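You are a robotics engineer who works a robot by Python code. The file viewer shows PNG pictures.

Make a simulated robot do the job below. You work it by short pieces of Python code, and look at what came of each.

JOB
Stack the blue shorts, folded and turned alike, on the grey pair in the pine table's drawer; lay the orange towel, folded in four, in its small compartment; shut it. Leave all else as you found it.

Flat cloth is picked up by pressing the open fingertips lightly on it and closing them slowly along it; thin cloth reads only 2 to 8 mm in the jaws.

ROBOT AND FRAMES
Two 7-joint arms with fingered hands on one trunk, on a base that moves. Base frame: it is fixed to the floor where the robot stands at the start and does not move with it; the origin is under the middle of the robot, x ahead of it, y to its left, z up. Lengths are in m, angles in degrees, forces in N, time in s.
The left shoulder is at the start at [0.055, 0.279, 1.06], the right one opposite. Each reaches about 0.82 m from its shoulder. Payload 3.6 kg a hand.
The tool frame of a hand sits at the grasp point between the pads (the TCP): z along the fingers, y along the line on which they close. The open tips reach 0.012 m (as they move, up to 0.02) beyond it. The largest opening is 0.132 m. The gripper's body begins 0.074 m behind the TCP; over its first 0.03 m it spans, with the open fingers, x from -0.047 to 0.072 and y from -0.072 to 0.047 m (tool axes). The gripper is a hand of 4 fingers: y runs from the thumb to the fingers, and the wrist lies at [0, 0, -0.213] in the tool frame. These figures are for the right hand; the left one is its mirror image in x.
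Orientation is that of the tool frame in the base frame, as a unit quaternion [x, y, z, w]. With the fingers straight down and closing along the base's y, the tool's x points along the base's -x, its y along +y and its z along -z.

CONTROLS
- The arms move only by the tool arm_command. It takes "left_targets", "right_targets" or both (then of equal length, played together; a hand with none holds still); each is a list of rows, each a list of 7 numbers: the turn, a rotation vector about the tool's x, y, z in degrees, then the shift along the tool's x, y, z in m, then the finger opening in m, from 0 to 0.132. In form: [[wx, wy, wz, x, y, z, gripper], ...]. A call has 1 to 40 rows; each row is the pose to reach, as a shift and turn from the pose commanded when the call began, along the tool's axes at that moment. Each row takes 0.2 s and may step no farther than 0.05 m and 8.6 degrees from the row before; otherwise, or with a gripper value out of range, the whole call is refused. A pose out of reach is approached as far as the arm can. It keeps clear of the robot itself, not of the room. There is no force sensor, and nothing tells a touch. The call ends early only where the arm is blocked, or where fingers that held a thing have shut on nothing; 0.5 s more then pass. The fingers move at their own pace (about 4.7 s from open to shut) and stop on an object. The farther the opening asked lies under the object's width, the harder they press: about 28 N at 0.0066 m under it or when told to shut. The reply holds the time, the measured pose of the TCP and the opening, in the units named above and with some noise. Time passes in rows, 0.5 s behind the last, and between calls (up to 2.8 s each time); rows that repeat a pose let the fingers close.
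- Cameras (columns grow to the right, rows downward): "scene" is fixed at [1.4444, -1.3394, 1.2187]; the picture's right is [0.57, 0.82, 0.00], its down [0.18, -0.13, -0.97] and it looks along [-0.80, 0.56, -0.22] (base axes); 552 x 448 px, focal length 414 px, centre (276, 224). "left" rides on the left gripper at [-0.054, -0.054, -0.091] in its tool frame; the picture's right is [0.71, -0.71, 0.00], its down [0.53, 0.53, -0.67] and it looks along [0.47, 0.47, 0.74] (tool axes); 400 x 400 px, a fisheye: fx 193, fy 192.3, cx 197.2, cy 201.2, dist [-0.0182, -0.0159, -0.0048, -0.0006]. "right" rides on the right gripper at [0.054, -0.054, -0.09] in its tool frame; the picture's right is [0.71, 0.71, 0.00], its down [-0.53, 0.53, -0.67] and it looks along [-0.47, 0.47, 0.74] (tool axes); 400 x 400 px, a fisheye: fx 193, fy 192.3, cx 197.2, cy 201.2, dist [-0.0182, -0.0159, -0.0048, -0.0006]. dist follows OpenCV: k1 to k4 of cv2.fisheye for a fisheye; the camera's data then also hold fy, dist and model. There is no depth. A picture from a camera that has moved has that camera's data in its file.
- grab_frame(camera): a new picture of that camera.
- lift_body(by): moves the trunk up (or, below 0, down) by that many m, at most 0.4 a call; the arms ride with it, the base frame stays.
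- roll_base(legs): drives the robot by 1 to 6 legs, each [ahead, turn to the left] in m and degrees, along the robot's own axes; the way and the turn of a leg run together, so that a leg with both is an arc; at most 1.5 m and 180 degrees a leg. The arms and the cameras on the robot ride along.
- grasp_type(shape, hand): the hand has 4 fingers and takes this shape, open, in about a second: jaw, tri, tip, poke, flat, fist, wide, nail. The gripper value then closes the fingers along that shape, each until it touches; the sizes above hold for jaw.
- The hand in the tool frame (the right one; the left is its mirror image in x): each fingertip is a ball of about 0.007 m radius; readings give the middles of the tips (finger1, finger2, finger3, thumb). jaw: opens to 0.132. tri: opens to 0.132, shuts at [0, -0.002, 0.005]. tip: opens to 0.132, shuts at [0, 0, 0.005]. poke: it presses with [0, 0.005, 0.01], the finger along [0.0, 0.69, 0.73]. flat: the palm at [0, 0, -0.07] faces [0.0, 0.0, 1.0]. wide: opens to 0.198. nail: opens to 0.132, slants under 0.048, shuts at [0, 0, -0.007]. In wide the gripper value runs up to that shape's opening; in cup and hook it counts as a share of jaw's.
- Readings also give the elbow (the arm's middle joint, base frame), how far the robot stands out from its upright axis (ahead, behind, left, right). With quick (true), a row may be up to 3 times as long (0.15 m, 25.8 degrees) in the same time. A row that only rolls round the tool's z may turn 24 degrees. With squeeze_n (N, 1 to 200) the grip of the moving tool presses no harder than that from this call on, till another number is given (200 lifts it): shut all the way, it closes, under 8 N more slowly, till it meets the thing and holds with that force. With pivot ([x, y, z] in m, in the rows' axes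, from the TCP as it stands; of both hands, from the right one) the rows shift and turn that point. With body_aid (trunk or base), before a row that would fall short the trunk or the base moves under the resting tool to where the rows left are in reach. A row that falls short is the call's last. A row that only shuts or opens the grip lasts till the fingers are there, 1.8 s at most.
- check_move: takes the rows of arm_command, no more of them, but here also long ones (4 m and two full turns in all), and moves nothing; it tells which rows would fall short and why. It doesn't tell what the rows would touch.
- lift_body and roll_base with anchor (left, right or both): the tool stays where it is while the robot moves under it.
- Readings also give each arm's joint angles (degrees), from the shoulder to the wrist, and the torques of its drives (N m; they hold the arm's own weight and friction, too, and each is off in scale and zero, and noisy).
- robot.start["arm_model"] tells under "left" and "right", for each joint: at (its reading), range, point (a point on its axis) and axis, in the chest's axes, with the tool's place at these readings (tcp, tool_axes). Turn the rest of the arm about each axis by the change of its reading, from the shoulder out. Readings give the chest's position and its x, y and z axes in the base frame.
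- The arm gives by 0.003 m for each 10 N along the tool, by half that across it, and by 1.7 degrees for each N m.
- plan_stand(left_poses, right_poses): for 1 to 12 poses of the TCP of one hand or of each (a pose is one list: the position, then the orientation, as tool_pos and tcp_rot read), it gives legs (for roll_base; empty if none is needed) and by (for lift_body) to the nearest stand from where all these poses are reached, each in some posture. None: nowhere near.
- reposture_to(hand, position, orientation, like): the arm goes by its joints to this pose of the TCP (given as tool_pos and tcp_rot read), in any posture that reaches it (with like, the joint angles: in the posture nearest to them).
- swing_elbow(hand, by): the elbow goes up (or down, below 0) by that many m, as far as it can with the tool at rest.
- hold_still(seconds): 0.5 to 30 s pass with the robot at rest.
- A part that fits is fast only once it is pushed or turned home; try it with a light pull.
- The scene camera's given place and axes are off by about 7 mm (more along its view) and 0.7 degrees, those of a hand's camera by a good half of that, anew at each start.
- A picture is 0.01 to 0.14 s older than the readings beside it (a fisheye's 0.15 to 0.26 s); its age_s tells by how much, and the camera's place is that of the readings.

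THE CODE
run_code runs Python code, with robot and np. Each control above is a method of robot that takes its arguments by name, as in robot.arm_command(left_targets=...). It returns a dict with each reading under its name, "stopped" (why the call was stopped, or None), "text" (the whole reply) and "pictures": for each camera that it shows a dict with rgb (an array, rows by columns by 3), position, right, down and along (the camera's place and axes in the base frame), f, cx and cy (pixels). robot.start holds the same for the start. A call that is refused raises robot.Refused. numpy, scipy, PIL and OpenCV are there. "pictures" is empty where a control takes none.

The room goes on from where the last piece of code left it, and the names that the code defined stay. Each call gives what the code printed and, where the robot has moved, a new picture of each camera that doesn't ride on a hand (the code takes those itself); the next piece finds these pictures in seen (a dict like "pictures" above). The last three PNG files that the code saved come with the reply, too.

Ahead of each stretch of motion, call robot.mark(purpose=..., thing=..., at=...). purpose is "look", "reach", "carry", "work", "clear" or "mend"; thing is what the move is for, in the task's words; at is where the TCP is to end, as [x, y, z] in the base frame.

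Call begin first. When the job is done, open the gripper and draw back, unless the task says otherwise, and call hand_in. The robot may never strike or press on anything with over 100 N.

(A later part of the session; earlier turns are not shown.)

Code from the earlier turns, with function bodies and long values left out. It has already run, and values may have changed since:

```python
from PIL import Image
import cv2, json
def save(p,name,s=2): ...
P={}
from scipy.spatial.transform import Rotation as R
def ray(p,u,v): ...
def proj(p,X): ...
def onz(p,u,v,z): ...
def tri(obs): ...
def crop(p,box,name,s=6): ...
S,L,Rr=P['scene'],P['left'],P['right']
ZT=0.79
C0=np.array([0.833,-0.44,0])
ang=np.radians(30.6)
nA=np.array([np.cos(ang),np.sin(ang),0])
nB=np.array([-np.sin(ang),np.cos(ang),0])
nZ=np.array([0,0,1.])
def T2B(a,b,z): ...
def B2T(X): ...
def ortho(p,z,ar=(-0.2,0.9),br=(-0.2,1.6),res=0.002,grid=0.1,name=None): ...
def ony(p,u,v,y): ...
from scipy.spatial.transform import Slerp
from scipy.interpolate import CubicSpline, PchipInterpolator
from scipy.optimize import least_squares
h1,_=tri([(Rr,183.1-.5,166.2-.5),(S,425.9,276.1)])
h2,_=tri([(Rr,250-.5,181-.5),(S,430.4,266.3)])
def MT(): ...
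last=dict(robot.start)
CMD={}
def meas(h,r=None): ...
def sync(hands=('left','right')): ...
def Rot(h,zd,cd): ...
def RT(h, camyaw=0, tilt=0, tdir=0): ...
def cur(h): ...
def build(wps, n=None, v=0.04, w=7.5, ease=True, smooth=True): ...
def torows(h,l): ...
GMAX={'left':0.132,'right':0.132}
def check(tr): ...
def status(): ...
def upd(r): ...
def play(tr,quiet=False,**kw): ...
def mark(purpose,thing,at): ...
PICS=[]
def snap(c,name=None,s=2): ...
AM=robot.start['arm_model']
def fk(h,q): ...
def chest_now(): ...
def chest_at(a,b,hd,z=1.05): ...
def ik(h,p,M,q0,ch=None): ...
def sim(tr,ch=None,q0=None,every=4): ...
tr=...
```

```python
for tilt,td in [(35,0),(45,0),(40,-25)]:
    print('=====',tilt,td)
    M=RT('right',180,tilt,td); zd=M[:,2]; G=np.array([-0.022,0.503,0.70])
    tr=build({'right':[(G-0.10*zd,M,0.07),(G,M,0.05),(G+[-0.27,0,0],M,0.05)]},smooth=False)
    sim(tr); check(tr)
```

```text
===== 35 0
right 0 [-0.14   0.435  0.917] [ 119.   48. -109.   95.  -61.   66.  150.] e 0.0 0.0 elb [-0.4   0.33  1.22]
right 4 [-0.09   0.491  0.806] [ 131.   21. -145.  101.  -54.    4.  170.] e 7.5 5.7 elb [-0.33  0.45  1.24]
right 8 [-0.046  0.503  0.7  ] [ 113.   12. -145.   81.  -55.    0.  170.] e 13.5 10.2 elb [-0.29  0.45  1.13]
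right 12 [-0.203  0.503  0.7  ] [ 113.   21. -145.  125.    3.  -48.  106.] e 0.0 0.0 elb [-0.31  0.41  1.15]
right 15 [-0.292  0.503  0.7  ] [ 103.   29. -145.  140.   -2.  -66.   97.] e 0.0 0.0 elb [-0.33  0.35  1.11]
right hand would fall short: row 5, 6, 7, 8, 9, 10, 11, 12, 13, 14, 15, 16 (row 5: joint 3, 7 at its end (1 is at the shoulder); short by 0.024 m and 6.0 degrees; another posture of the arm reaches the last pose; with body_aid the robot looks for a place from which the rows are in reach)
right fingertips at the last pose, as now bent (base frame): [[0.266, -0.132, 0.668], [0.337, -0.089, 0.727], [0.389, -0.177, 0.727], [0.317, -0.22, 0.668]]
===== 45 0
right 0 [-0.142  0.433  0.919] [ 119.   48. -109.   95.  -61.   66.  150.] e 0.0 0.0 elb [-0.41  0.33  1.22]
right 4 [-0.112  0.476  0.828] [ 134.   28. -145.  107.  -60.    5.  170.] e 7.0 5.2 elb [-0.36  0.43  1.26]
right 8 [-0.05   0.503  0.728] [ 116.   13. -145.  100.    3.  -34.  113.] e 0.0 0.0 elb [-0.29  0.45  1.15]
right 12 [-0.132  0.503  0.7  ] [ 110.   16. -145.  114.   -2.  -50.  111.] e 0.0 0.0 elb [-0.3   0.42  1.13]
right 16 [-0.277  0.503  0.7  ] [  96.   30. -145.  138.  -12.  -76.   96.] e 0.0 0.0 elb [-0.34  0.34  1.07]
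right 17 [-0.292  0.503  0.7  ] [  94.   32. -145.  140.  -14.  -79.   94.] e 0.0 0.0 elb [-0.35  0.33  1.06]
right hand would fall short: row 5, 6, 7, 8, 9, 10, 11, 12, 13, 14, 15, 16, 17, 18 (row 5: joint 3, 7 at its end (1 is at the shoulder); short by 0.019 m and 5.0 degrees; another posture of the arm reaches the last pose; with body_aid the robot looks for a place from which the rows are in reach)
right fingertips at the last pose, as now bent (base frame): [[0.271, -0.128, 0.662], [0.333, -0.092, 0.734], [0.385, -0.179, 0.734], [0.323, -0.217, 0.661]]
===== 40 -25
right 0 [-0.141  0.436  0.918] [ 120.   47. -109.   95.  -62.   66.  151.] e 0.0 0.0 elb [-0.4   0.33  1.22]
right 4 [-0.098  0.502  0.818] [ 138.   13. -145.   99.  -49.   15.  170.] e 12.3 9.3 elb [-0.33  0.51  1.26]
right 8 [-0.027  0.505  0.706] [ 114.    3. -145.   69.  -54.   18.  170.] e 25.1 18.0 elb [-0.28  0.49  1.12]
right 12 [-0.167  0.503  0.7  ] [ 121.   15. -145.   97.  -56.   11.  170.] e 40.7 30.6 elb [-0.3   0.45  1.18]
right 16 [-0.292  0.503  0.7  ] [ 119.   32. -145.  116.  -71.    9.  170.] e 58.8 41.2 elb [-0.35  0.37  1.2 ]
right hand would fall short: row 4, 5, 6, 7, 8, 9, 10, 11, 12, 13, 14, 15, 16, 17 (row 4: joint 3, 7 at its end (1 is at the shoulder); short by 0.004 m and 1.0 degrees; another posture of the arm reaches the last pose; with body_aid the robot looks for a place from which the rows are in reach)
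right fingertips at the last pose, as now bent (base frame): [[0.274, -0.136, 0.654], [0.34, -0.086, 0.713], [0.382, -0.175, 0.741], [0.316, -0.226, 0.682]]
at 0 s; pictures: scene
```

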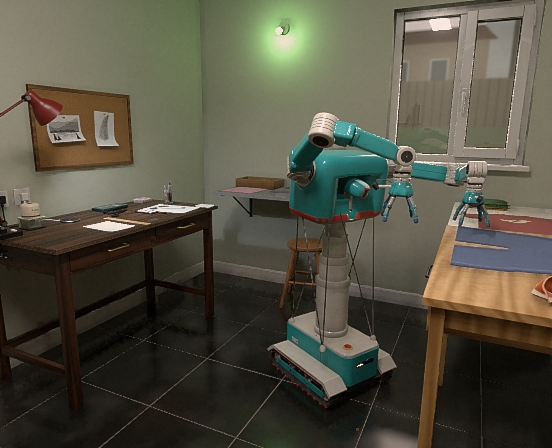

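```python
for tilt,td,cy in [(45,0,0),(40,0,0),(45,0,-90),(45,15,15)]:
    print('=====',tilt,td,cy)
    M=RT('right',cy,tilt,td); zd=M[:,2]; G=np.array([-0.022,0.503,0.70])
    tr=build({'right':[(G-0.10*zd,M,0.07),(G,M,0.05),(G+[-0.27,0,0],M,0.05)]},smooth=False)
    sim(tr); check(tr)
```

```text
===== 45 0 0
right 0 [-0.145  0.43   0.926] [ 120.   47. -108.   93.  -60.   70.  146.] e 0.0 0.0 elb [-0.4   0.33  1.22]
right 4 [-0.135  0.443  0.898] [ 120.   42. -110.   99.  -74.   67.  133.] e 0.0 0.0 elb [-0.38  0.35  1.22]
right 8 [-0.126  0.456  0.87 ] [ 121.   37. -113.  106.  -90.   62.  122.] e 0.0 0.0 elb [-0.36  0.37  1.22]
right 12 [-0.116  0.47   0.842] [ 120.   34. -118.  112. -110.   56.  114.] e 0.0 0.0 elb [-0.35  0.38  1.21]
right 16 [-0.107  0.483  0.813] [ 118.   31. -123.  116. -133.   52.  105.] e 0.0 0.0 elb [-0.34  0.38  1.2 ]
right 20 [-0.097  0.496  0.785] [ 115.   30. -129.  116. -156.   46.   95.] e 0.0 0.0 elb [-0.33  0.38  1.18]
right 24 [-0.036  0.503  0.714] [  98.   26. -122.   95. -162.   36.   71.] e 0.0 0.0 elb [-0.32  0.37  1.08]
right 28 [-0.162  0.503  0.7  ] [  36.   40.  -59.  120. -162.   64.    3.] e 3.8 3.1 elb [-0.53  0.31  0.85]
right 32 [-0.292  0.503  0.7  ] [ -22.   -3.  -12.  138. -162.   73.  -74.] e 4.9 3.3 elb [-0.69  0.62  0.76]
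right hand would fall short: row 28, 29, 30, 31, 32, 33 (row 28: joint 5 at its end (1 is at the shoulder); short by 0.006 m and 0.0 degrees; another posture of the arm reaches the last pose; with body_aid the robot looks for a place from which the rows are in reach)
right fingertips at the last pose, as now bent (base frame): [[0.385, -0.179, 0.734], [0.323, -0.216, 0.662], [0.271, -0.128, 0.662], [0.333, -0.091, 0.734]]
===== 40 0 0
right 0 [-0.145  0.43   0.926] [ 120.   47. -108.   93.  -60.   70.  145.] e 0.0 0.0 elb [-0.4   0.33  1.22]
right 4 [-0.134  0.443  0.899] [ 120.   42. -109.   98.  -72.   67.  131.] e 0.0 0.0 elb [-0.38  0.35  1.22]
right 8 [-0.124  0.456  0.872] [ 120.   38. -111.  104.  -87.   62.  118.] e 0.0 0.0 elb [-0.37  0.36  1.22]
right 12 [-0.113  0.47   0.845] [ 119.   35. -116.  110. -105.   56.  106.] e 0.0 0.0 elb [-0.35  0.37  1.21]
right 16 [-0.102  0.483  0.817] [ 118.   33. -121.  113. -125.   49.   95.] e 0.0 0.0 elb [-0.35  0.37  1.2 ]
right 20 [-0.092  0.496  0.79 ] [ 115.   31. -126.  113. -145.   41.   82.] e 0.0 0.0 elb [-0.34  0.37  1.18]
right 24 [-0.034  0.503  0.715] [ 105.   21. -129.   92. -154.   29.   74.] e 0.0 0.0 elb [-0.31  0.39  1.11]
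right 28 [-0.162  0.503  0.7  ] [  68.   45.  -94.  120. -162.   59.   38.] e 0.0 0.0 elb [-0.44  0.27  0.97]
right 32 [-0.292  0.503  0.7  ] [  -2.   32.  -31.  139. -162.   75.  -30.] e 5.8 3.9 elb [-0.69  0.42  0.78]
right hand would fall short: row 31, 32, 33 (row 31: joint 5 at its end (1 is at the shoulder); short by 0.038 m and 0.0 degrees; another posture of the arm reaches the last pose; with body_aid the robot looks for a place from which the rows are in reach)
right fingertips at the last pose, as now bent (base frame): [[0.387, -0.178, 0.73], [0.32, -0.218, 0.665], [0.268, -0.13, 0.665], [0.335, -0.09, 0.731]]
===== 45 0 -90
right 0 [-0.144  0.432  0.923] [ 120.   48. -108.   94.  -61.   68.  147.] e 0.0 0.0 elb [-0.4   0.33  1.22]
right 4 [-0.127  0.455  0.872] [ 119.   45. -112.  107.  -86.   53.  147.] e 0.0 0.0 elb [-0.39  0.34  1.22]
right 8 [-0.109  0.48   0.819] [ 112.   41. -115.  115. -124.   46.  156.] e 0.0 0.0 elb [-0.37  0.33  1.18]
right 12 [-0.083  0.503  0.761] [  99.   37. -116.  112. -159.   45.  155.] e 0.0 0.0 elb [-0.35  0.33  1.11]
right 16 [-0.09   0.503  0.7  ] [  63.   38.  -84.  106. -162.   54.  119.] e 0.1 0.1 elb [-0.42  0.3   0.94]
right 20 [-0.244  0.503  0.7  ] [  -1.   23.  -28.  132. -162.   70.   52.] e 6.5 4.7 elb [-0.66  0.45  0.76]
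right 22 [-0.292  0.503  0.7  ] [ -22.   -3.  -12.  138. -162.   73.   16.] e 4.9 3.3 elb [-0.69  0.62  0.76]
right hand would fall short: row 18, 19, 20, 21, 22, 23 (row 18: joint 5 at its end (1 is at the shoulder); short by 0.012 m and 0.0 degrees; another posture of the arm reaches the last pose; with body_aid the robot looks for a place from which the rows are in reach)
right fingertips at the last pose, as now bent (base frame): [[0.323, -0.216, 0.662], [0.271, -0.128, 0.662], [0.333, -0.092, 0.734], [0.386, -0.18, 0.734]]
===== 45 15 15
right 0 [-0.145  0.43   0.926] [ 119.   48. -108.   92.  -58.   70.  149.] e 0.0 0.0 elb [-0.4   0.33  1.22]
right 4 [-0.136  0.439  0.901] [ 115.   48. -109.   88.  -49.   64.  167.] e 0.0 0.0 elb [-0.4   0.32  1.2 ]
right 8 [-0.127  0.448  0.875] [ 123.   43. -132.   89.  -18.   47.  170.] e 0.0 0.0 elb [-0.39  0.35  1.23]
right 12 [-0.118  0.457  0.848] [ 125.   39. -143.   94.   12.   34.  170.] e 0.0 0.0 elb [-0.38  0.36  1.23]
right 16 [-0.108  0.466  0.822] [ 121.   41. -142.  101.   38.   19.  170.] e 0.0 0.0 elb [-0.38  0.34  1.21]
right 20 [-0.099  0.476  0.796] [ 102.   51. -117.  108.   51.   -9.  170.] e 0.0 0.0 elb [-0.41  0.28  1.14]
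right 24 [-0.088  0.485  0.768] [ 56.  45. -63. 110.  41. -51. 170.] e 0.0 0.0 elb [-0.47  0.28  0.93]
right 28 [-0.084  0.503  0.7  ] [ 50.  38. -66. 102.  33. -46. 170.] e 0.0 0.0 elb [-0.47  0.3   0.89]
right 32 [-0.242  0.503  0.7  ] [ 25.  53. -57. 132.  20. -52. 170.] e 0.0 0.0 elb [-0.62  0.29  0.86]
right 34 [-0.292  0.503  0.7  ] [ 16.  58. -55. 138.  15. -51. 170.] e 0.0 0.0 elb [-0.67  0.29  0.87]
every row is in reach
right fingertips at the last pose, as now bent (base frame): [[0.389, -0.163, 0.734], [0.339, -0.215, 0.662], [0.266, -0.143, 0.662], [0.316, -0.091, 0.734]]
at 0 s; pictures: scene
```

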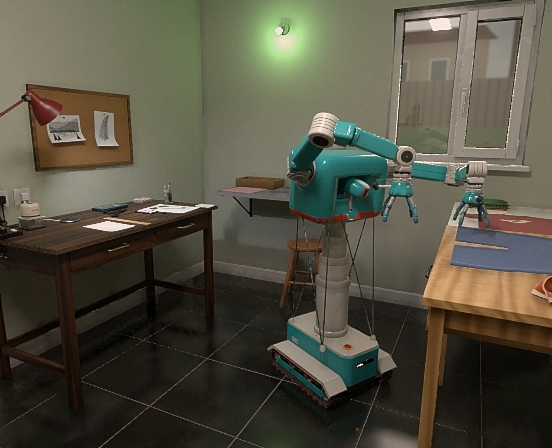

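```python
G=np.array([-0.022,0.503,0.70])
M=RT('right',0,40,0); zd=M[:,2]
tr=build({'right':[(G-0.09*zd,M,0.06),(G,M,0.05),(G+[-0.06,0,0],RT('right',0,36,0),0.05),(G+[-0.25,0,0],RT('right',0,18,0),0.05)]},smooth=False)
sim(tr,every=2); check(tr)
```

```text
right 0 [-0.144  0.43   0.926] [ 120.   47. -108.   93.  -60.   70.  145.] e 0.0 0.0 elb [-0.4   0.33  1.22]
right 2 [-0.139  0.436  0.913] [ 120.   45. -108.   95.  -66.   69.  138.] e 0.0 0.0 elb [-0.39  0.34  1.22]
right 4 [-0.133  0.443  0.899] [ 120.   42. -109.   97.  -72.   67.  131.] e 0.0 0.0 elb [-0.38  0.35  1.22]
right 6 [-0.128  0.449  0.885] [ 120.   40. -110.  100.  -79.   65.  124.] e 0.0 0.0 elb [-0.37  0.36  1.22]
right 8 [-0.122  0.456  0.871] [ 119.   38. -111.  103.  -87.   62.  118.] e 0.0 0.0 elb [-0.36  0.36  1.21]
right 10 [-0.116  0.462  0.857] [ 119.   36. -113.  106.  -95.   59.  112.] e 0.0 0.0 elb [-0.36  0.37  1.21]
right 12 [-0.11   0.469  0.843] [ 119.   35. -115.  108. -104.   56.  107.] e 0.0 0.0 elb [-0.35  0.37  1.21]
right 14 [-0.104  0.475  0.829] [ 118.   33. -118.  110. -113.   53.  102.] e 0.0 0.0 elb [-0.35  0.38  1.2 ]
right 16 [-0.099  0.482  0.815] [ 117.   32. -120.  112. -123.   49.   96.] e 0.0 0.0 elb [-0.34  0.38  1.19]
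right 18 [-0.093  0.488  0.801] [ 116.   31. -123.  112. -133.   45.   90.] e 0.0 0.0 elb [-0.34  0.38  1.19]
right 20 [-0.087  0.495  0.787] [ 115.   31. -126.  111. -142.   41.   84.] e 0.0 0.0 elb [-0.34  0.38  1.18]
right 22 [-0.081  0.501  0.773] [ 113.   30. -128.  110. -152.   36.   77.] e 0.0 0.0 elb [-0.33  0.37  1.17]
right 24 [-0.043  0.503  0.725] [ 106.   23. -129.   96. -154.   30.   74.] e 0.0 0.0 elb [-0.31  0.39  1.12]
right 26 [-0.067  0.503  0.7  ] [ 105.   23. -130.   98. -155.   31.   75.] e 0.0 0.0 elb [-0.31  0.39  1.11]
right 28 [-0.145  0.503  0.7  ] [ 108.   27. -133.  112. -153.   35.   76.] e 0.0 0.0 elb [-0.32  0.37  1.13]
right 30 [-0.223  0.503  0.7  ] [ 110.   30. -136.  124. -152.   38.   76.] e 0.0 0.0 elb [-0.33  0.36  1.15]
right 32 [-0.272  0.503  0.7  ] [ 110.   32. -138.  131. -152.   40.   77.] e 0.0 0.0 elb [-0.34  0.36  1.15]
every row is in reach
right fingertips at the last pose, as now bent (base frame): [[0.411, -0.164, 0.712], [0.328, -0.213, 0.681], [0.276, -0.126, 0.681], [0.359, -0.075, 0.713]]
at 0 s; pictures: scene
```

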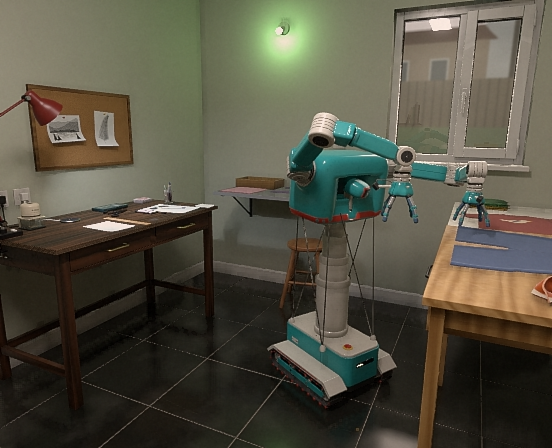

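```python
pre=G-0.09*zd
tr=build({'right':[(pre,M,0.06)],'left':[((0.06,0.60,1.12),RT('left',-15,42,-15),0.132)]})
r=check(tr)
if 'fall short' not in r['text']:
    mark('reach','drawer handle',pre)
    play(tr)
    R1=snap('right','r.png'); L1=snap('left','l.png')
    ortho(L1,ZT,ar=(-0.1,0.8),br=(-0.1,1.1),res=0.00125,name='o.png')
```

```text
every row is in reach
left fingertips at the last pose, as now bent (base frame): [[0.604, 0.168, 1.153], [0.53, 0.148, 1.083], [0.558, 0.048, 1.084], [0.632, 0.069, 1.153]]
right fingertips at the last pose, as now bent (base frame): [[0.57, -0.07, 0.799], [0.503, -0.11, 0.734], [0.451, -0.022, 0.734], [0.518, 0.018, 0.8]]
left T [0.0589 0.6013 1.1217] err [-0.0011  0.0013  0.0017] rerr 0.2 gap 0.1319 q [110.2, 38.7, -62.7, 85.1, -113.5, 103.0, 34.1] elb [-0.0318  0.9088  1.1889]
right T [-0.0807  0.5029  0.7707] err [-0.0009 -0.0001  0.0018] rerr 0.1 gap 0.0602 q [107.8, 34.1, -121.3, 110.1, -149.0, 38.4, 64.0] elb [-0.3449  0.348   1.1449]
base [-0.4944  0.8029] hd -30.6 chest [-0.4782  0.7941  1.0493] t 6.0
at 6 s; pictures: scene, r.png, l.png, o.png
```

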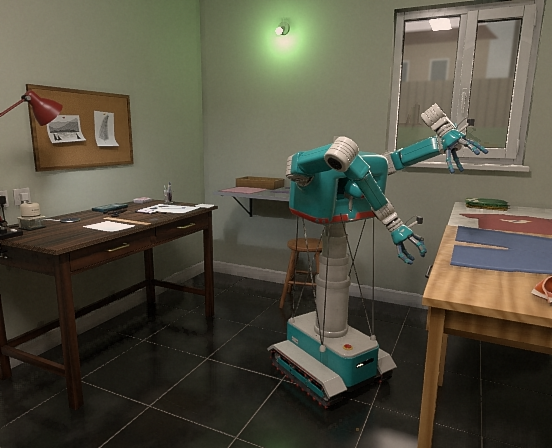

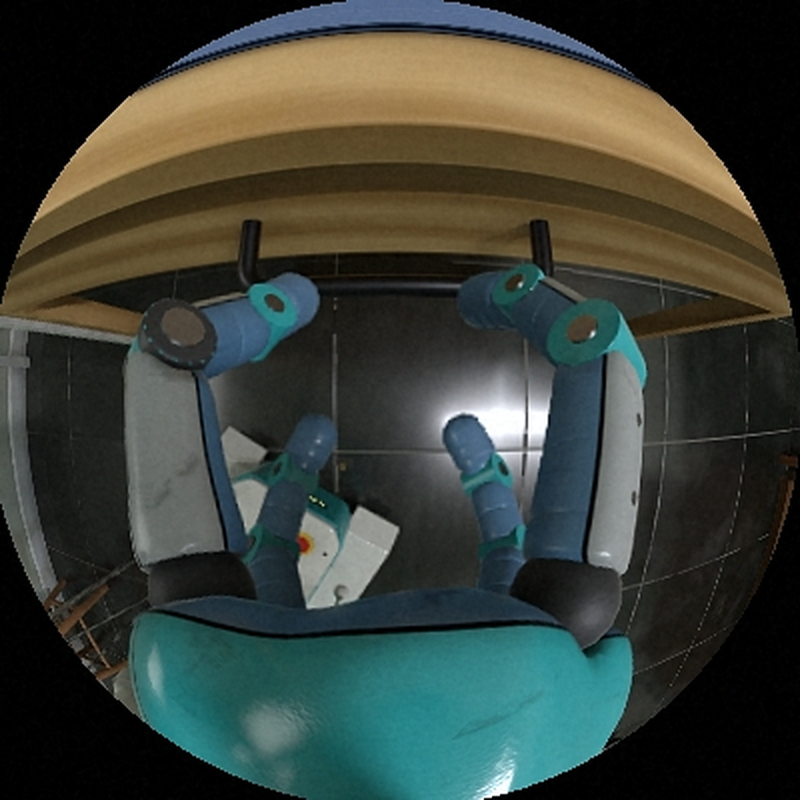

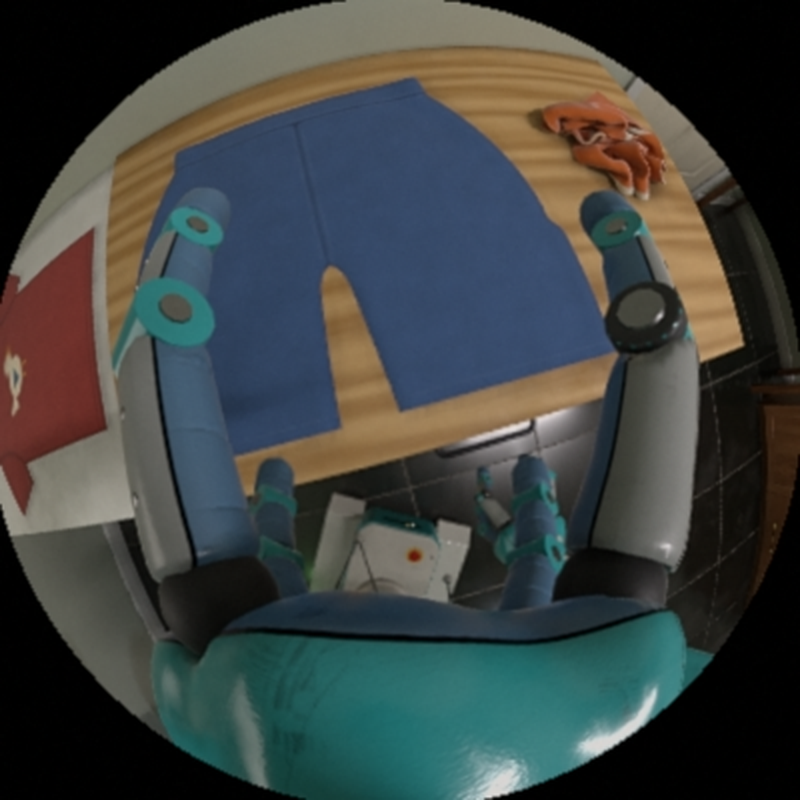

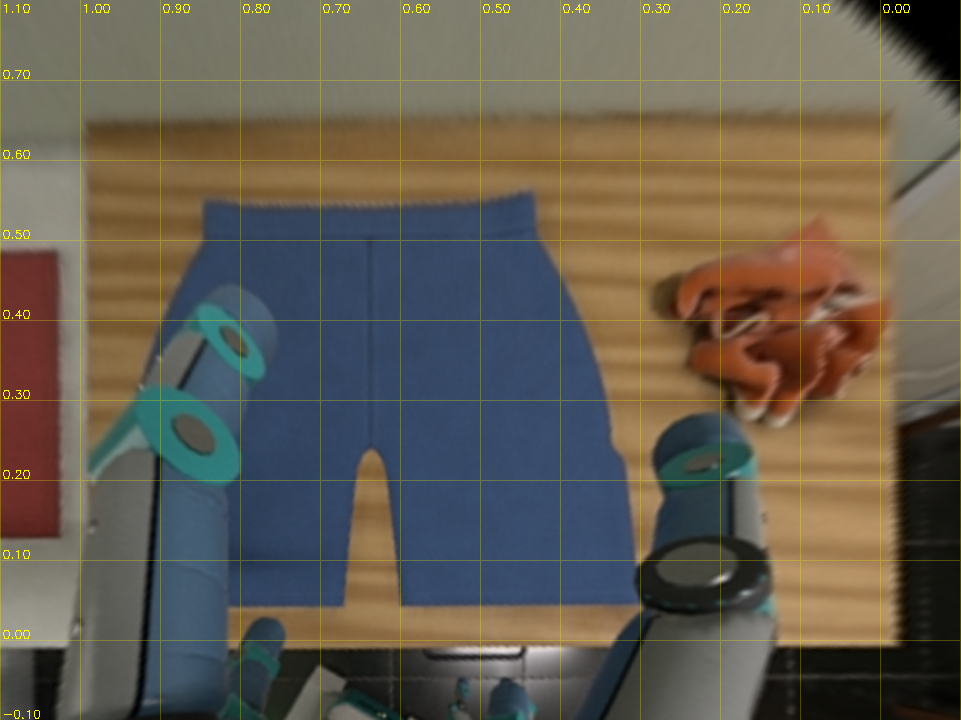

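```python
def tT(obs):
    X,e=tri(obs); print(np.round(B2T(X),4),[list(x) for x in e]); return B2T(X)
def o2(p,x,y): return (p,x/2-.5,y/2-.5)
tT([o2(R1,253,224),(Rr,244.5,193.9)]); tT([o2(R1,540,224),(Rr,177.2,179.7)])
tT([o2(R1,247,280),(Rr,249.5,180.5),o2(L1,440,453)]); tT([o2(R1,545,282),(Rr,182.6,165.7),o2(L1,532,428)])
print('table corners')
tT([o2(L1,744,345),o2(Rr,2,340),(S,1270/3,893/3)])
tT([o2(L1,341,428),o2(L,607,70)])
tT([o2(L1,331,264),(S,420+712/8,180+549/8),o2(Rr,469,561)])
tT([o2(L1,400,411),(S,420+273/8,180+521/8)])
crop(L1,(250,25,350,115),'a.png',10)
```

```text
[0.0214 0.586  0.6867] [[np.float64(1.3), np.float64(-1.1)], [np.float64(0.8), np.float64(-0.3)]]
[0.009  0.4268 0.7075] [[np.float64(-0.7), np.float64(0.8)], [np.float64(-0.4), np.float64(0.4)]]
[-0.0294  0.5663  0.7194] [[np.float64(7.2), np.float64(2.4)], [np.float64(0.1), np.float64(2.8)], [np.float64(-1.6), np.float64(1.2)]]
[-0.0296  0.4285  0.7172] [[np.float64(2.0), np.float64(3.1)], [np.float64(-1.4), np.float64(1.4)], [np.float64(-1.5), np.float64(0.2)]]
table corners
[-0.0017 -0.009   0.7931] [[np.float64(-1.1), np.float64(-0.7)], [np.float64(-1.1), np.float64(0.2)], [np.float64(-0.7), np.float64(-0.4)]]
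[0.0434 0.6687 0.8094] [[np.float64(0.0), np.float64(-0.0)], [np.float64(0.0), np.float64(0.1)]]
[0.2448 0.6359 0.7879] [[np.float64(-0.7), np.float64(-0.5)], [np.float64(-0.0), np.float64(-1.1)], [np.float64(-0.7), np.float64(-1.7)]]
[0.0503 0.5995 0.7845] [[np.float64(-0.7), np.float64(-2.5)], [np.float64(-1.7), np.float64(-0.2)]]
at 6 s; pictures: a.png
```

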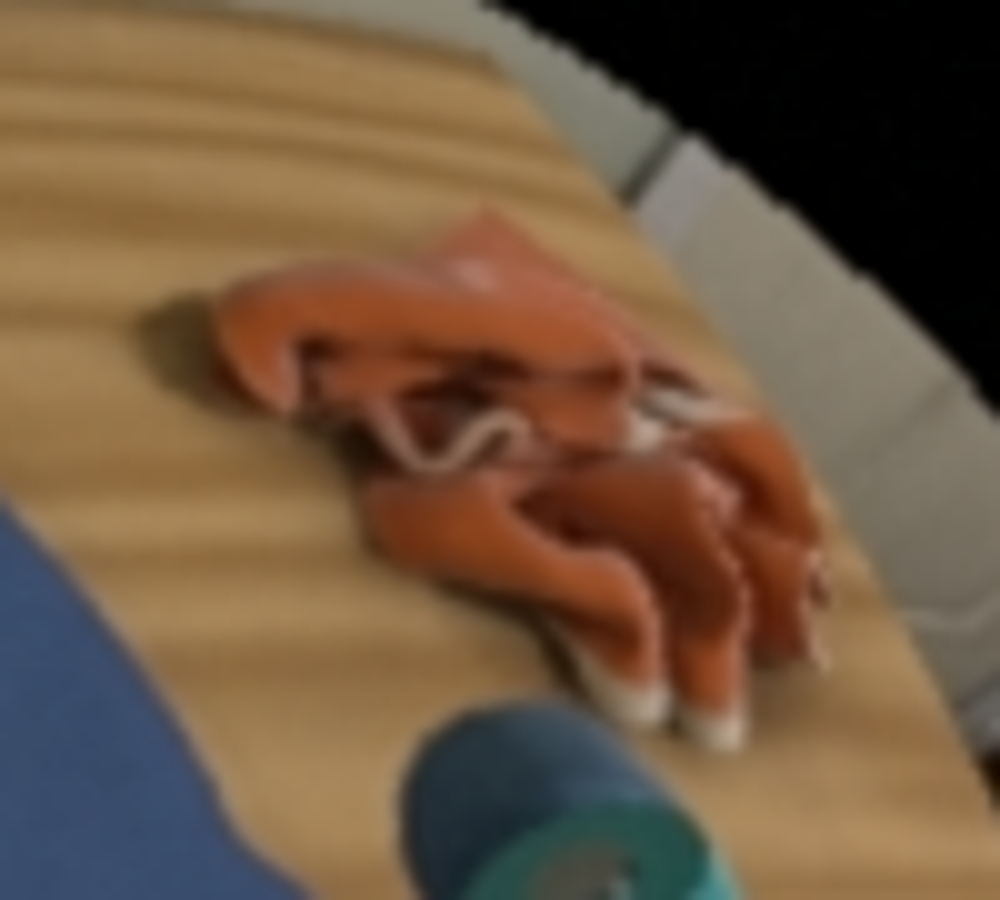

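```python
crop(R1,(110,100,290,160),'a.png',6); crop(L1,(210,200,280,240),'b.png',14)
for p,u,v in [o2(R1,395,287),(Rr,216,173.2),o2(L1,487,446)]:
    print([np.round(B2T(onz(p,u,v,z))[:2],4) for z in (0.69,0.70,0.71,0.72)])
print('post feet')
for p,u,v in [o2(R1,253,224),o2(R1,540,224),(Rr,244.5,193.9),(Rr,177.2,179.7)]:
    print([np.round(B2T(onz(p,u,v,z))[:2],4) for z in (0.69,0.70,0.71,0.72)])
print('edge')
for p,u,v in [o2(R1,395,124),o2(Rr,400,425),o2(L1,400,456)]:
    print([np.round(B2T(onz(p,u,v,z))[:2],4) for z in (0.78,0.79,0.80,0.81)])
```

```text
[array([-0.0249,  0.5032]), array([-0.0276,  0.5032]), array([-0.0304,  0.5032]), array([-0.0331,  0.5032])]
[array([-0.0158,  0.5022]), array([-0.022 ,  0.4994]), array([-0.0282,  0.4966]), array([-0.0344,  0.4938])]
[array([-0.0412,  0.4894]), array([-0.0394,  0.4915]), array([-0.0377,  0.4935]), array([-0.0359,  0.4956])]
post feet
[array([0.0185, 0.5862]), array([0.0136, 0.582 ]), array([0.0086, 0.5778]), array([0.0037, 0.5736])]
[array([0.0187, 0.4185]), array([0.0138, 0.4227]), array([0.0089, 0.427 ]), array([0.0039, 0.4312])]
[array([0.0204, 0.5826]), array([0.0131, 0.5774]), array([0.0058, 0.5721]), array([-0.0015,  0.5669])]
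[array([0.0204, 0.4284]), array([0.0131, 0.4278]), array([0.0058, 0.4272]), array([-0.0015,  0.4267])]
edge
[array([0.013 , 0.5031]), array([0.0045, 0.5031]), array([-0.0039,  0.5031]), array([-0.0124,  0.5031])]
[array([0.0141, 0.4744]), array([0.0043, 0.4717]), array([-0.0054,  0.469 ]), array([-0.0152,  0.4663])]
[array([-0.0085,  0.6136]), array([-0.0071,  0.6133]), array([-0.0057,  0.6131]), array([-0.0043,  0.6128])]
at 6 s; pictures: a.png, b.png
```

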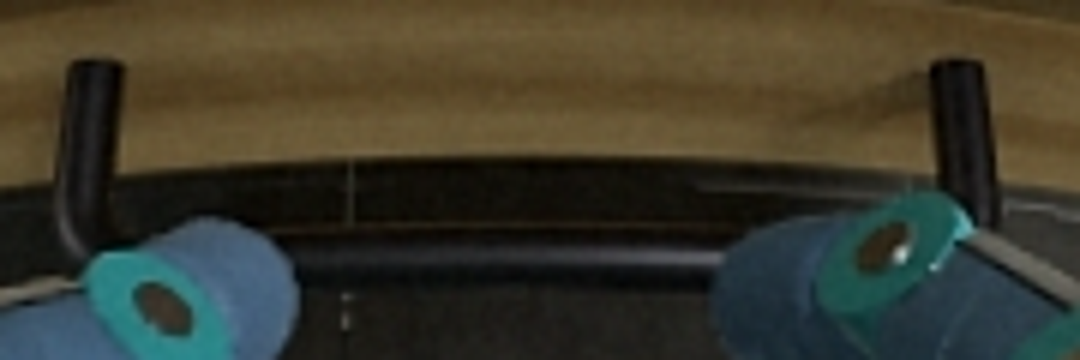

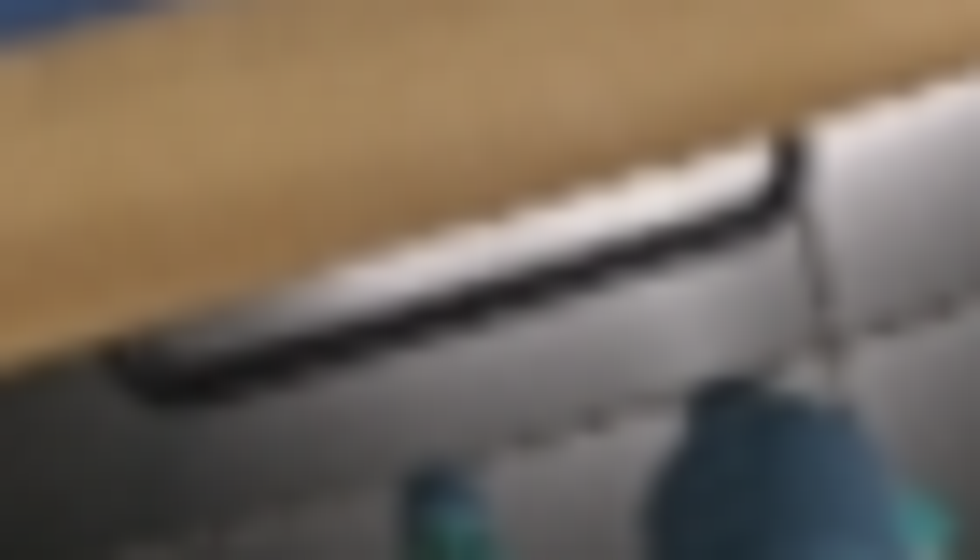

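```python
ZT=0.80
BAR=np.array([-0.032,0.503,0.715])
G=BAR+0.008*zd
mark('reach','drawer handle',G)
tr=build({'right':[(G-0.04*zd,M,0.048),(G,M,0.046)]},v=0.025)
play(tr)
R2=snap('right','r.png')
```

```text
left T [0.0591 0.6012 1.1217] err [-0.0009  0.0012  0.0017] rerr 0.3 gap 0.1319 q [110.2, 38.7, -62.7, 85.1, -113.5, 102.9, 34.1] elb [-0.0313  0.9096  1.189 ]
right T [-0.0279  0.5029  0.7105] err [-0.001  -0.0001  0.0016] rerr 0.1 gap 0.0467 q [99.1, 24.8, -121.0, 90.9, -147.9, 32.0, 59.3] elb [-0.3166  0.3721  1.0838]
base [-0.4944  0.8029] hd -30.6 chest [-0.4781  0.794   1.0493] t 7.4
at 7 s; pictures: scene, r.png
```

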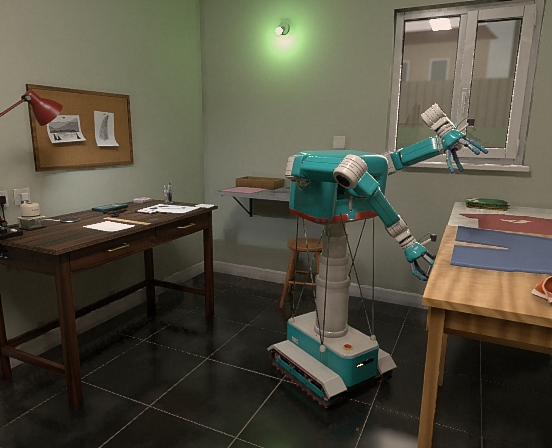

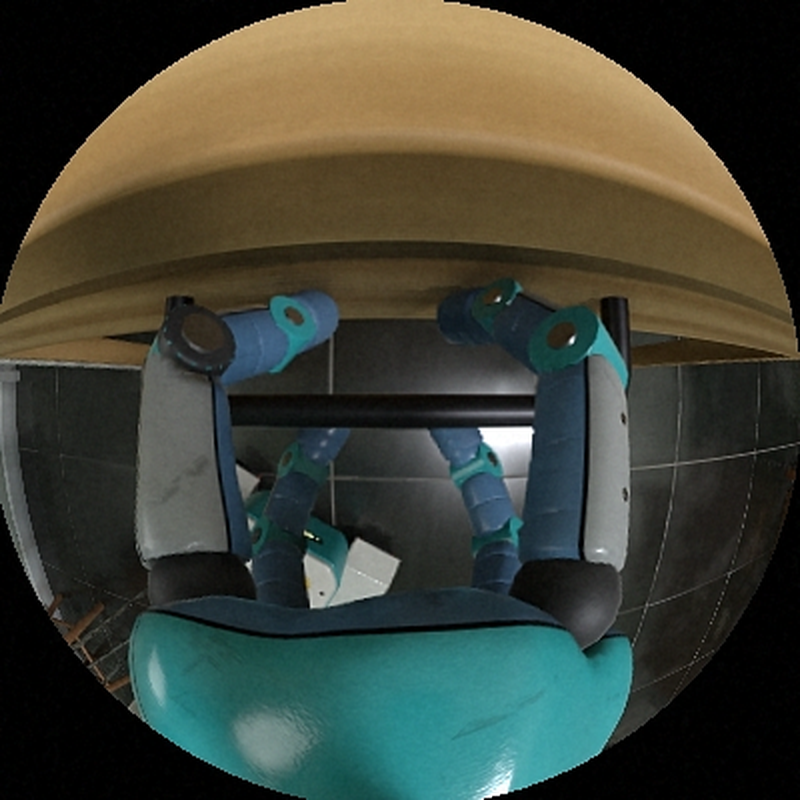

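```python
for p,u,v in [o2(R1,395,287),o2(R2,395,410)]:
    print([np.round(B2T(onz(p,u,v,z))[:2],4) for z in (0.70,0.71,0.72,0.73)])
def grip(d,n=1,**kw):
    return play({h:[(cur(h)[0],cur(h)[1],g)]*n for h,g in d.items()},**kw)
def aboutbar(da,tilt,g=0.0,dep=0.008):
    Mx=RT('right',0,tilt,0); return (BAR+[da,0,0]+dep*Mx[:,2],Mx,g)
mark('work','drawer',aboutbar(-0.24,20)[0])
grip({'right':0.0},squeeze_n=22)
print(last['right_fingertips'])
tr=build({'right':[aboutbar(-0.06,37),aboutbar(-0.235,20)],'left':[((0.03,0.59,1.115),),((-0.08,0.55,1.10),RT('left',-10,45,-10))]},v=0.022)
r=check(tr)
if 'fall short' not in r['text']:
    play(tr)
    L2=snap('left','l.png'); R3=snap('right','r.png')
```

```text
[array([-0.0276,  0.5032]), array([-0.0304,  0.5032]), array([-0.0331,  0.5032]), array([-0.0359,  0.5032])]
[array([-0.0333,  0.5031]), array([-0.0327,  0.5031]), array([-0.0322,  0.5031]), array([-0.0317,  0.5031])]
left T [0.0591 0.6012 1.1216] err [-0.0009  0.0012  0.0016] rerr 0.3 gap 0.1319 q [110.2, 38.7, -62.7, 85.1, -113.5, 102.9, 34.1] elb [-0.0313  0.9096  1.189 ]
right T [-0.0279  0.5029  0.7104] err [-0.001  -0.0001  0.0015] rerr 0.1 gap 0.0 q [99.1, 24.8, -121.0, 90.9, -147.9, 32.0, 59.3] elb [-0.3166  0.3721  1.0838]
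base [-0.4944  0.8029] hd -30.6 chest [-0.4781  0.794   1.0493] t 9.7
[[0.0082, -0.0004, 0.0068], [0.0001, 0.0078, 0.0073], [-0.0079, -0.0003, 0.0067], [0.0, -0.0085, 0.0059]]
every row is in reach
left fingertips at the last pose, as now bent (base frame): [[0.502, 0.055, 1.135], [0.434, 0.03, 1.062], [0.47, -0.067, 1.062], [0.538, -0.041, 1.135]]
right fingertips at the last pose, as now bent (base frame): [[0.358, -0.143, 0.704], [0.349, -0.148, 0.7], [0.343, -0.138, 0.7], [0.352, -0.133, 0.706]]
left T [-0.0807  0.551   1.1014] err [-0.0007  0.001   0.0014] rerr 0.3 gap 0.1319 q [128.7, 25.2, -80.5, 88.2, -97.9, 100.5, 61.5] elb [-0.1103  0.8426  1.2557]
right T [-0.2627  0.5031  0.7092] err [0.0016 0.0001 0.0017] rerr 0.1 gap 0.0 q [98.5, 43.5, -122.5, 132.5, -143.1, 50.6, 56.5] elb [-0.3839  0.298   1.1082]
base [-0.4944  0.8029] hd -30.6 chest [-0.478   0.7939  1.0499] t 12.7
at 13 s; pictures: scene, l.png, r.png
```

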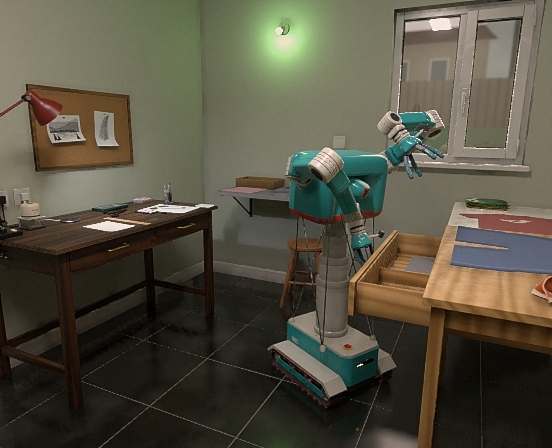

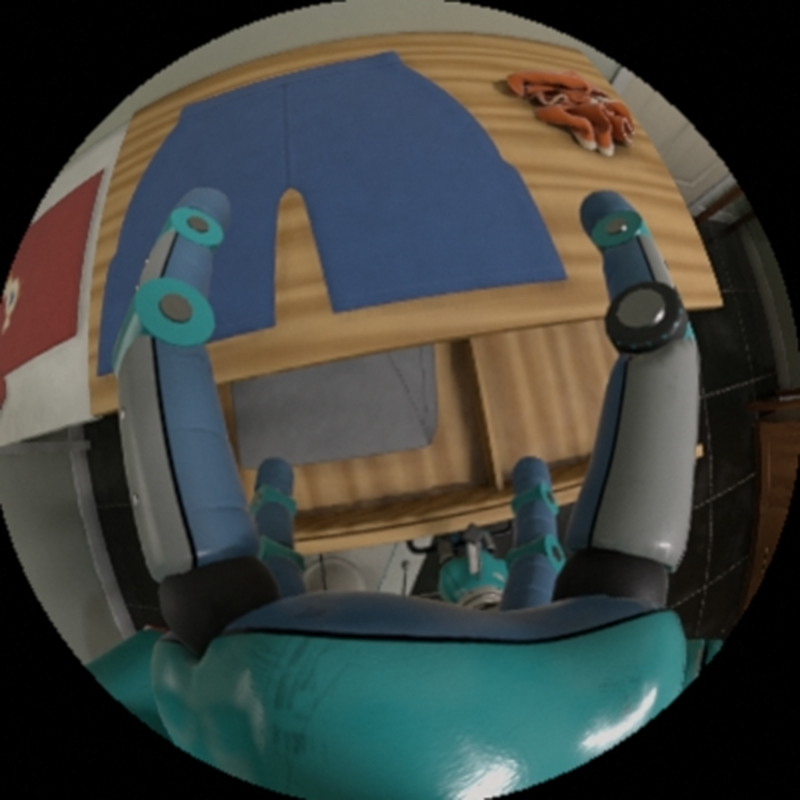

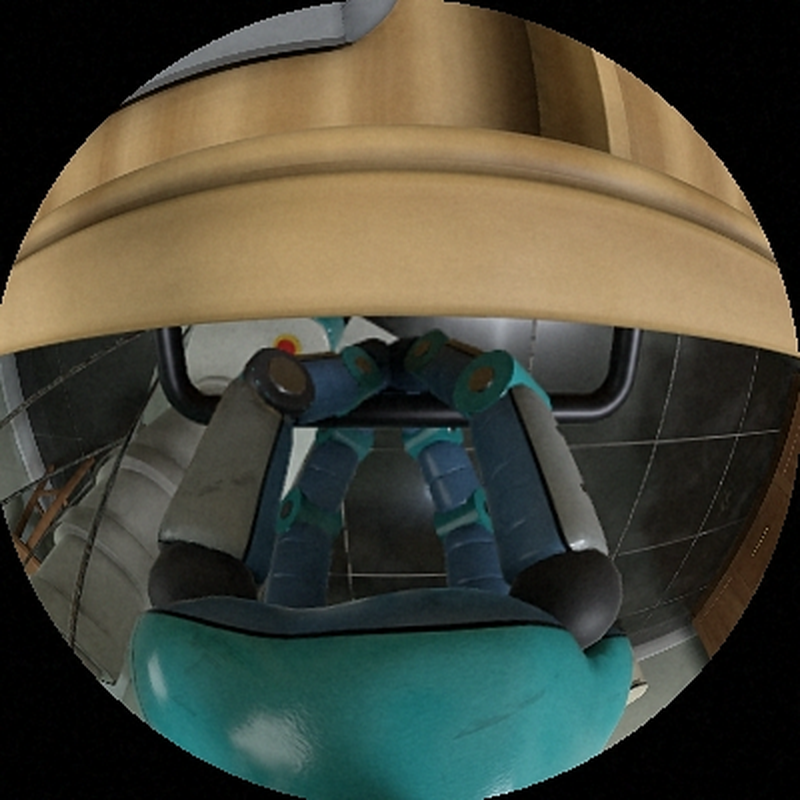

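```python
def avg(c,n=6):
    ps=[snap(c) for _ in range(n)]
    p=dict(ps[0]); p['rgb']=np.mean([q['rgb'].astype(float) for q in ps],0).round().astype(np.uint8); p['f32']=np.mean([q['rgb'].astype(np.float32) for q in ps],0); return p
L2=avg('left'); S2=avg('scene'); R3=avg('right',3)
im=ortho(L2,0.68,ar=(-0.3,0.1),br=(0.05,0.95),res=0.0007,name='o.png')
g=cv2.resize(L2['f32'][160:245,105:230],None,fx=10,fy=10,interpolation=cv2.INTER_CUBIC)
Image.fromarray(np.clip((g-60)*3,0,255).astype(np.uint8)).save('a.png')
crop(S2,(340,220,460,330),'b.png',9)
```

```text
at 13 s; pictures: o.png, a.png, b.png
```

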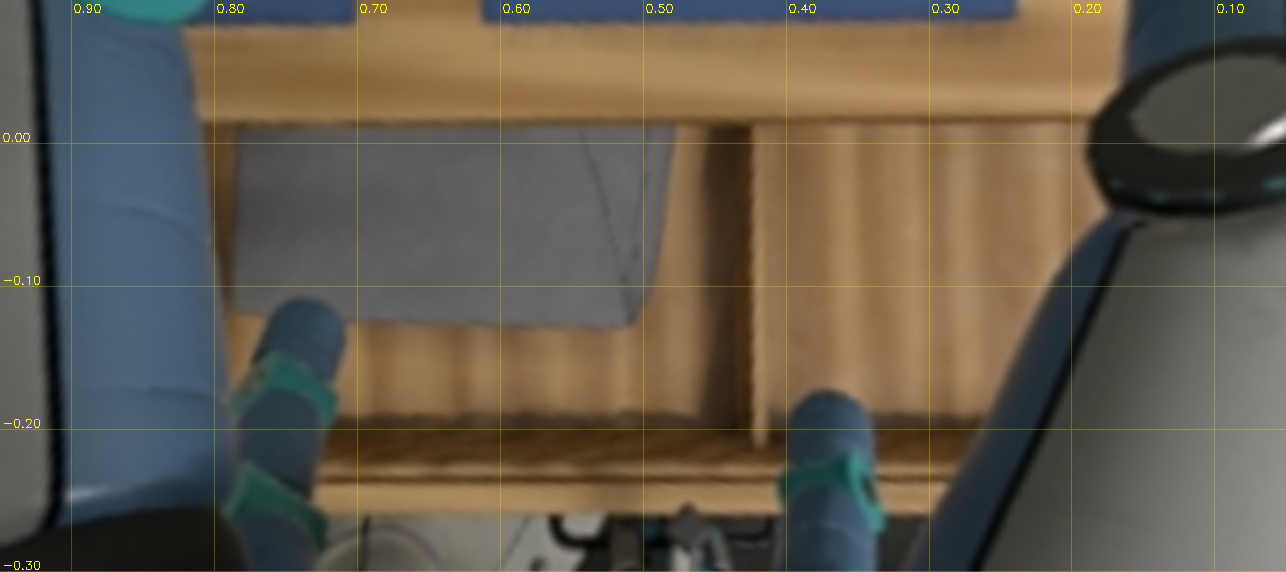

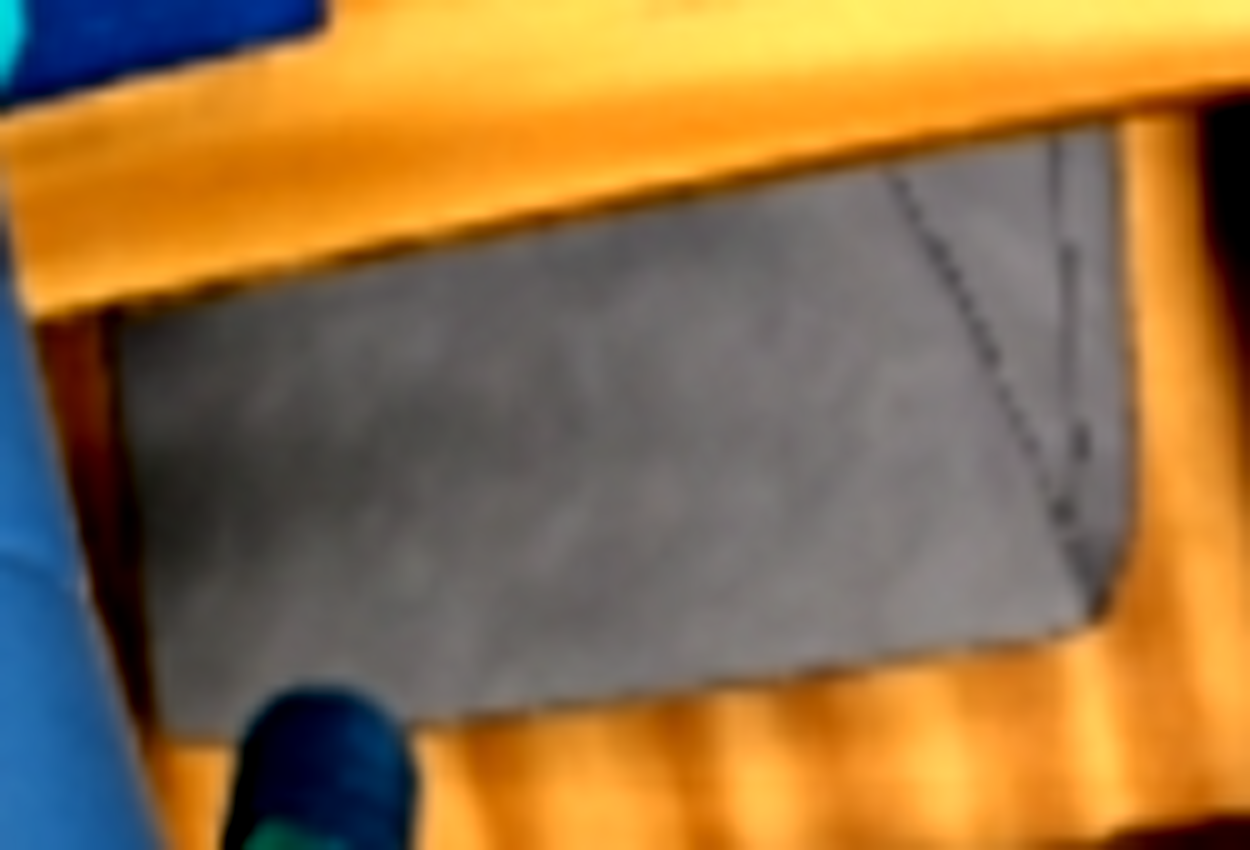

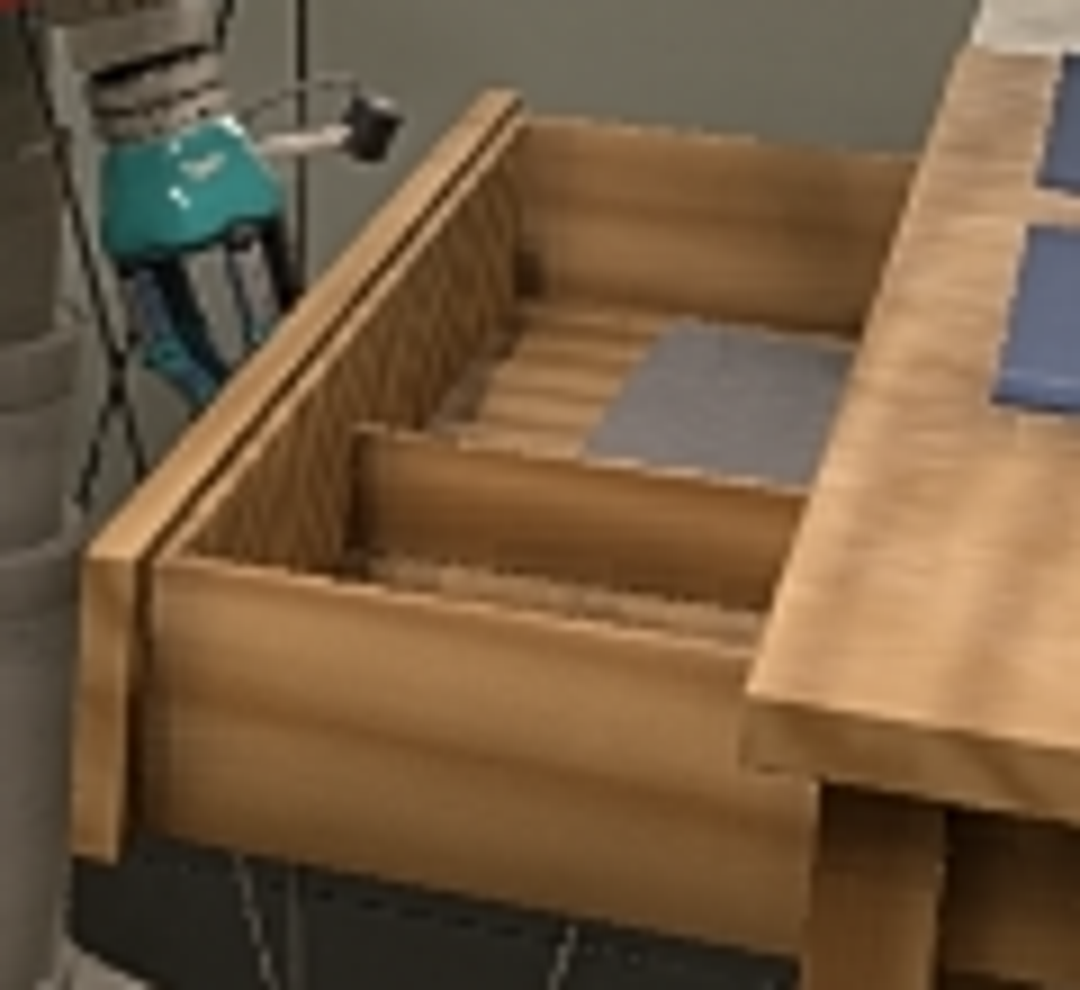

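```python
def camfor(h,p,M):
    # camera of hand h for a TCP pose in the table frame
    ref=CAMREF[h]; Mb=MT()@M; pb=T2B(*p); c=dict(ref['c'])
    c['position']=pb+Mb@ref['p']; c['right']=Mb@ref['r']; c['down']=Mb@ref['d']; c['along']=Mb@ref['a']; return c
CAMREF={}
for h,pic in (('left',L),('right',Rr)):
    p,M0=meas(h,robot.start)
    CAMREF[h]=dict(c={k:pic[k] for k in ('f','fy','cx','cy','dist','model')},p=M0.T@(pic['position']-p),r=M0.T@pic['right'],d=M0.T@pic['down'],a=M0.T@pic['along'])
ims=[]
cands=[((-0.10,0.60,0.82),RT('left',-90,25,0)),((-0.09,0.66,0.83),RT('left',-60,35,-40)),((-0.08,0.64,0.81),RT('left',-135,10,0)),((-0.08,0.65,0.81),RT('left',180,0,0))]
for p,Mx in cands:
    c=camfor('left',p,Mx); im=cv2.resize(L2['rgb'],None,fx=1.5,fy=1.5)
    ct=B2T(c['position']); print(ct,'sees to',-0.005+(0.77-0.66)*(-0.005-ct[0])/(ct[2]-0.77),'wrist',np.array(p)-0.213*Mx[:,2], ik('left',p,Mx,np.array(last['left_joint angles']))[:3])
    for a in np.arange(-0.12,0.14,0.025):
        for b in np.arange(0.47,0.8,0.03):
            uv=proj(c,T2B(a,b,0.66))*1.5; cv2.circle(im,(int(uv[0]),int(uv[1])),2,(255,0,0) if a>0.0 else (0,255,0),-1)
    ims.append(im)
Image.fromarray(np.vstack([np.hstack(ims[:2]),np.hstack(ims[2:])])).save('a.png')
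crop(R3,(50,0,220,65),'b.png',7)
```

```text
[-0.1385  0.524   0.9021] sees to 0.10615041270950801 wrist [-0.19   0.6    1.013] (array([ 106.2878,   21.5387,  -96.6189,  100.2234, -100.9042,   81.5103,
         -2.3228]), np.float64(0.004639664580064241), np.float64(0.0026984288813610953))
[-0.1019  0.6358  0.9452] sees to 0.055843788477285036 wrist [-0.1836  0.7385  1.0045] (array([ 103.0442,   41.161 , -101.0413,  130.5495, -130.4353,   73.0797,
         48.4681]), np.float64(0.006263421163985058), np.float64(0.0032390312466584045))
[-0.1488  0.5864  0.89  ] sees to 0.12683104676718468 wrist [-0.117   0.64    1.0198] (array([ 98.3421,  34.3085, -91.4244, 103.4527, -94.5052,  76.6611,
       -59.5103]), np.float64(0.009224660813547754), np.float64(0.005676976252626018))
[-0.156   0.6502  0.9007] sees to 0.12204868651597095 wrist [-0.08   0.65   1.023] (array([  91.1113,   37.9495,  -83.5298,  101.0723,  -89.2313,   78.8848,
       -113.1643]), np.float64(0.013478630028064487), np.float64(0.008061260003483494))
at 13 s; pictures: a.png, b.png
```

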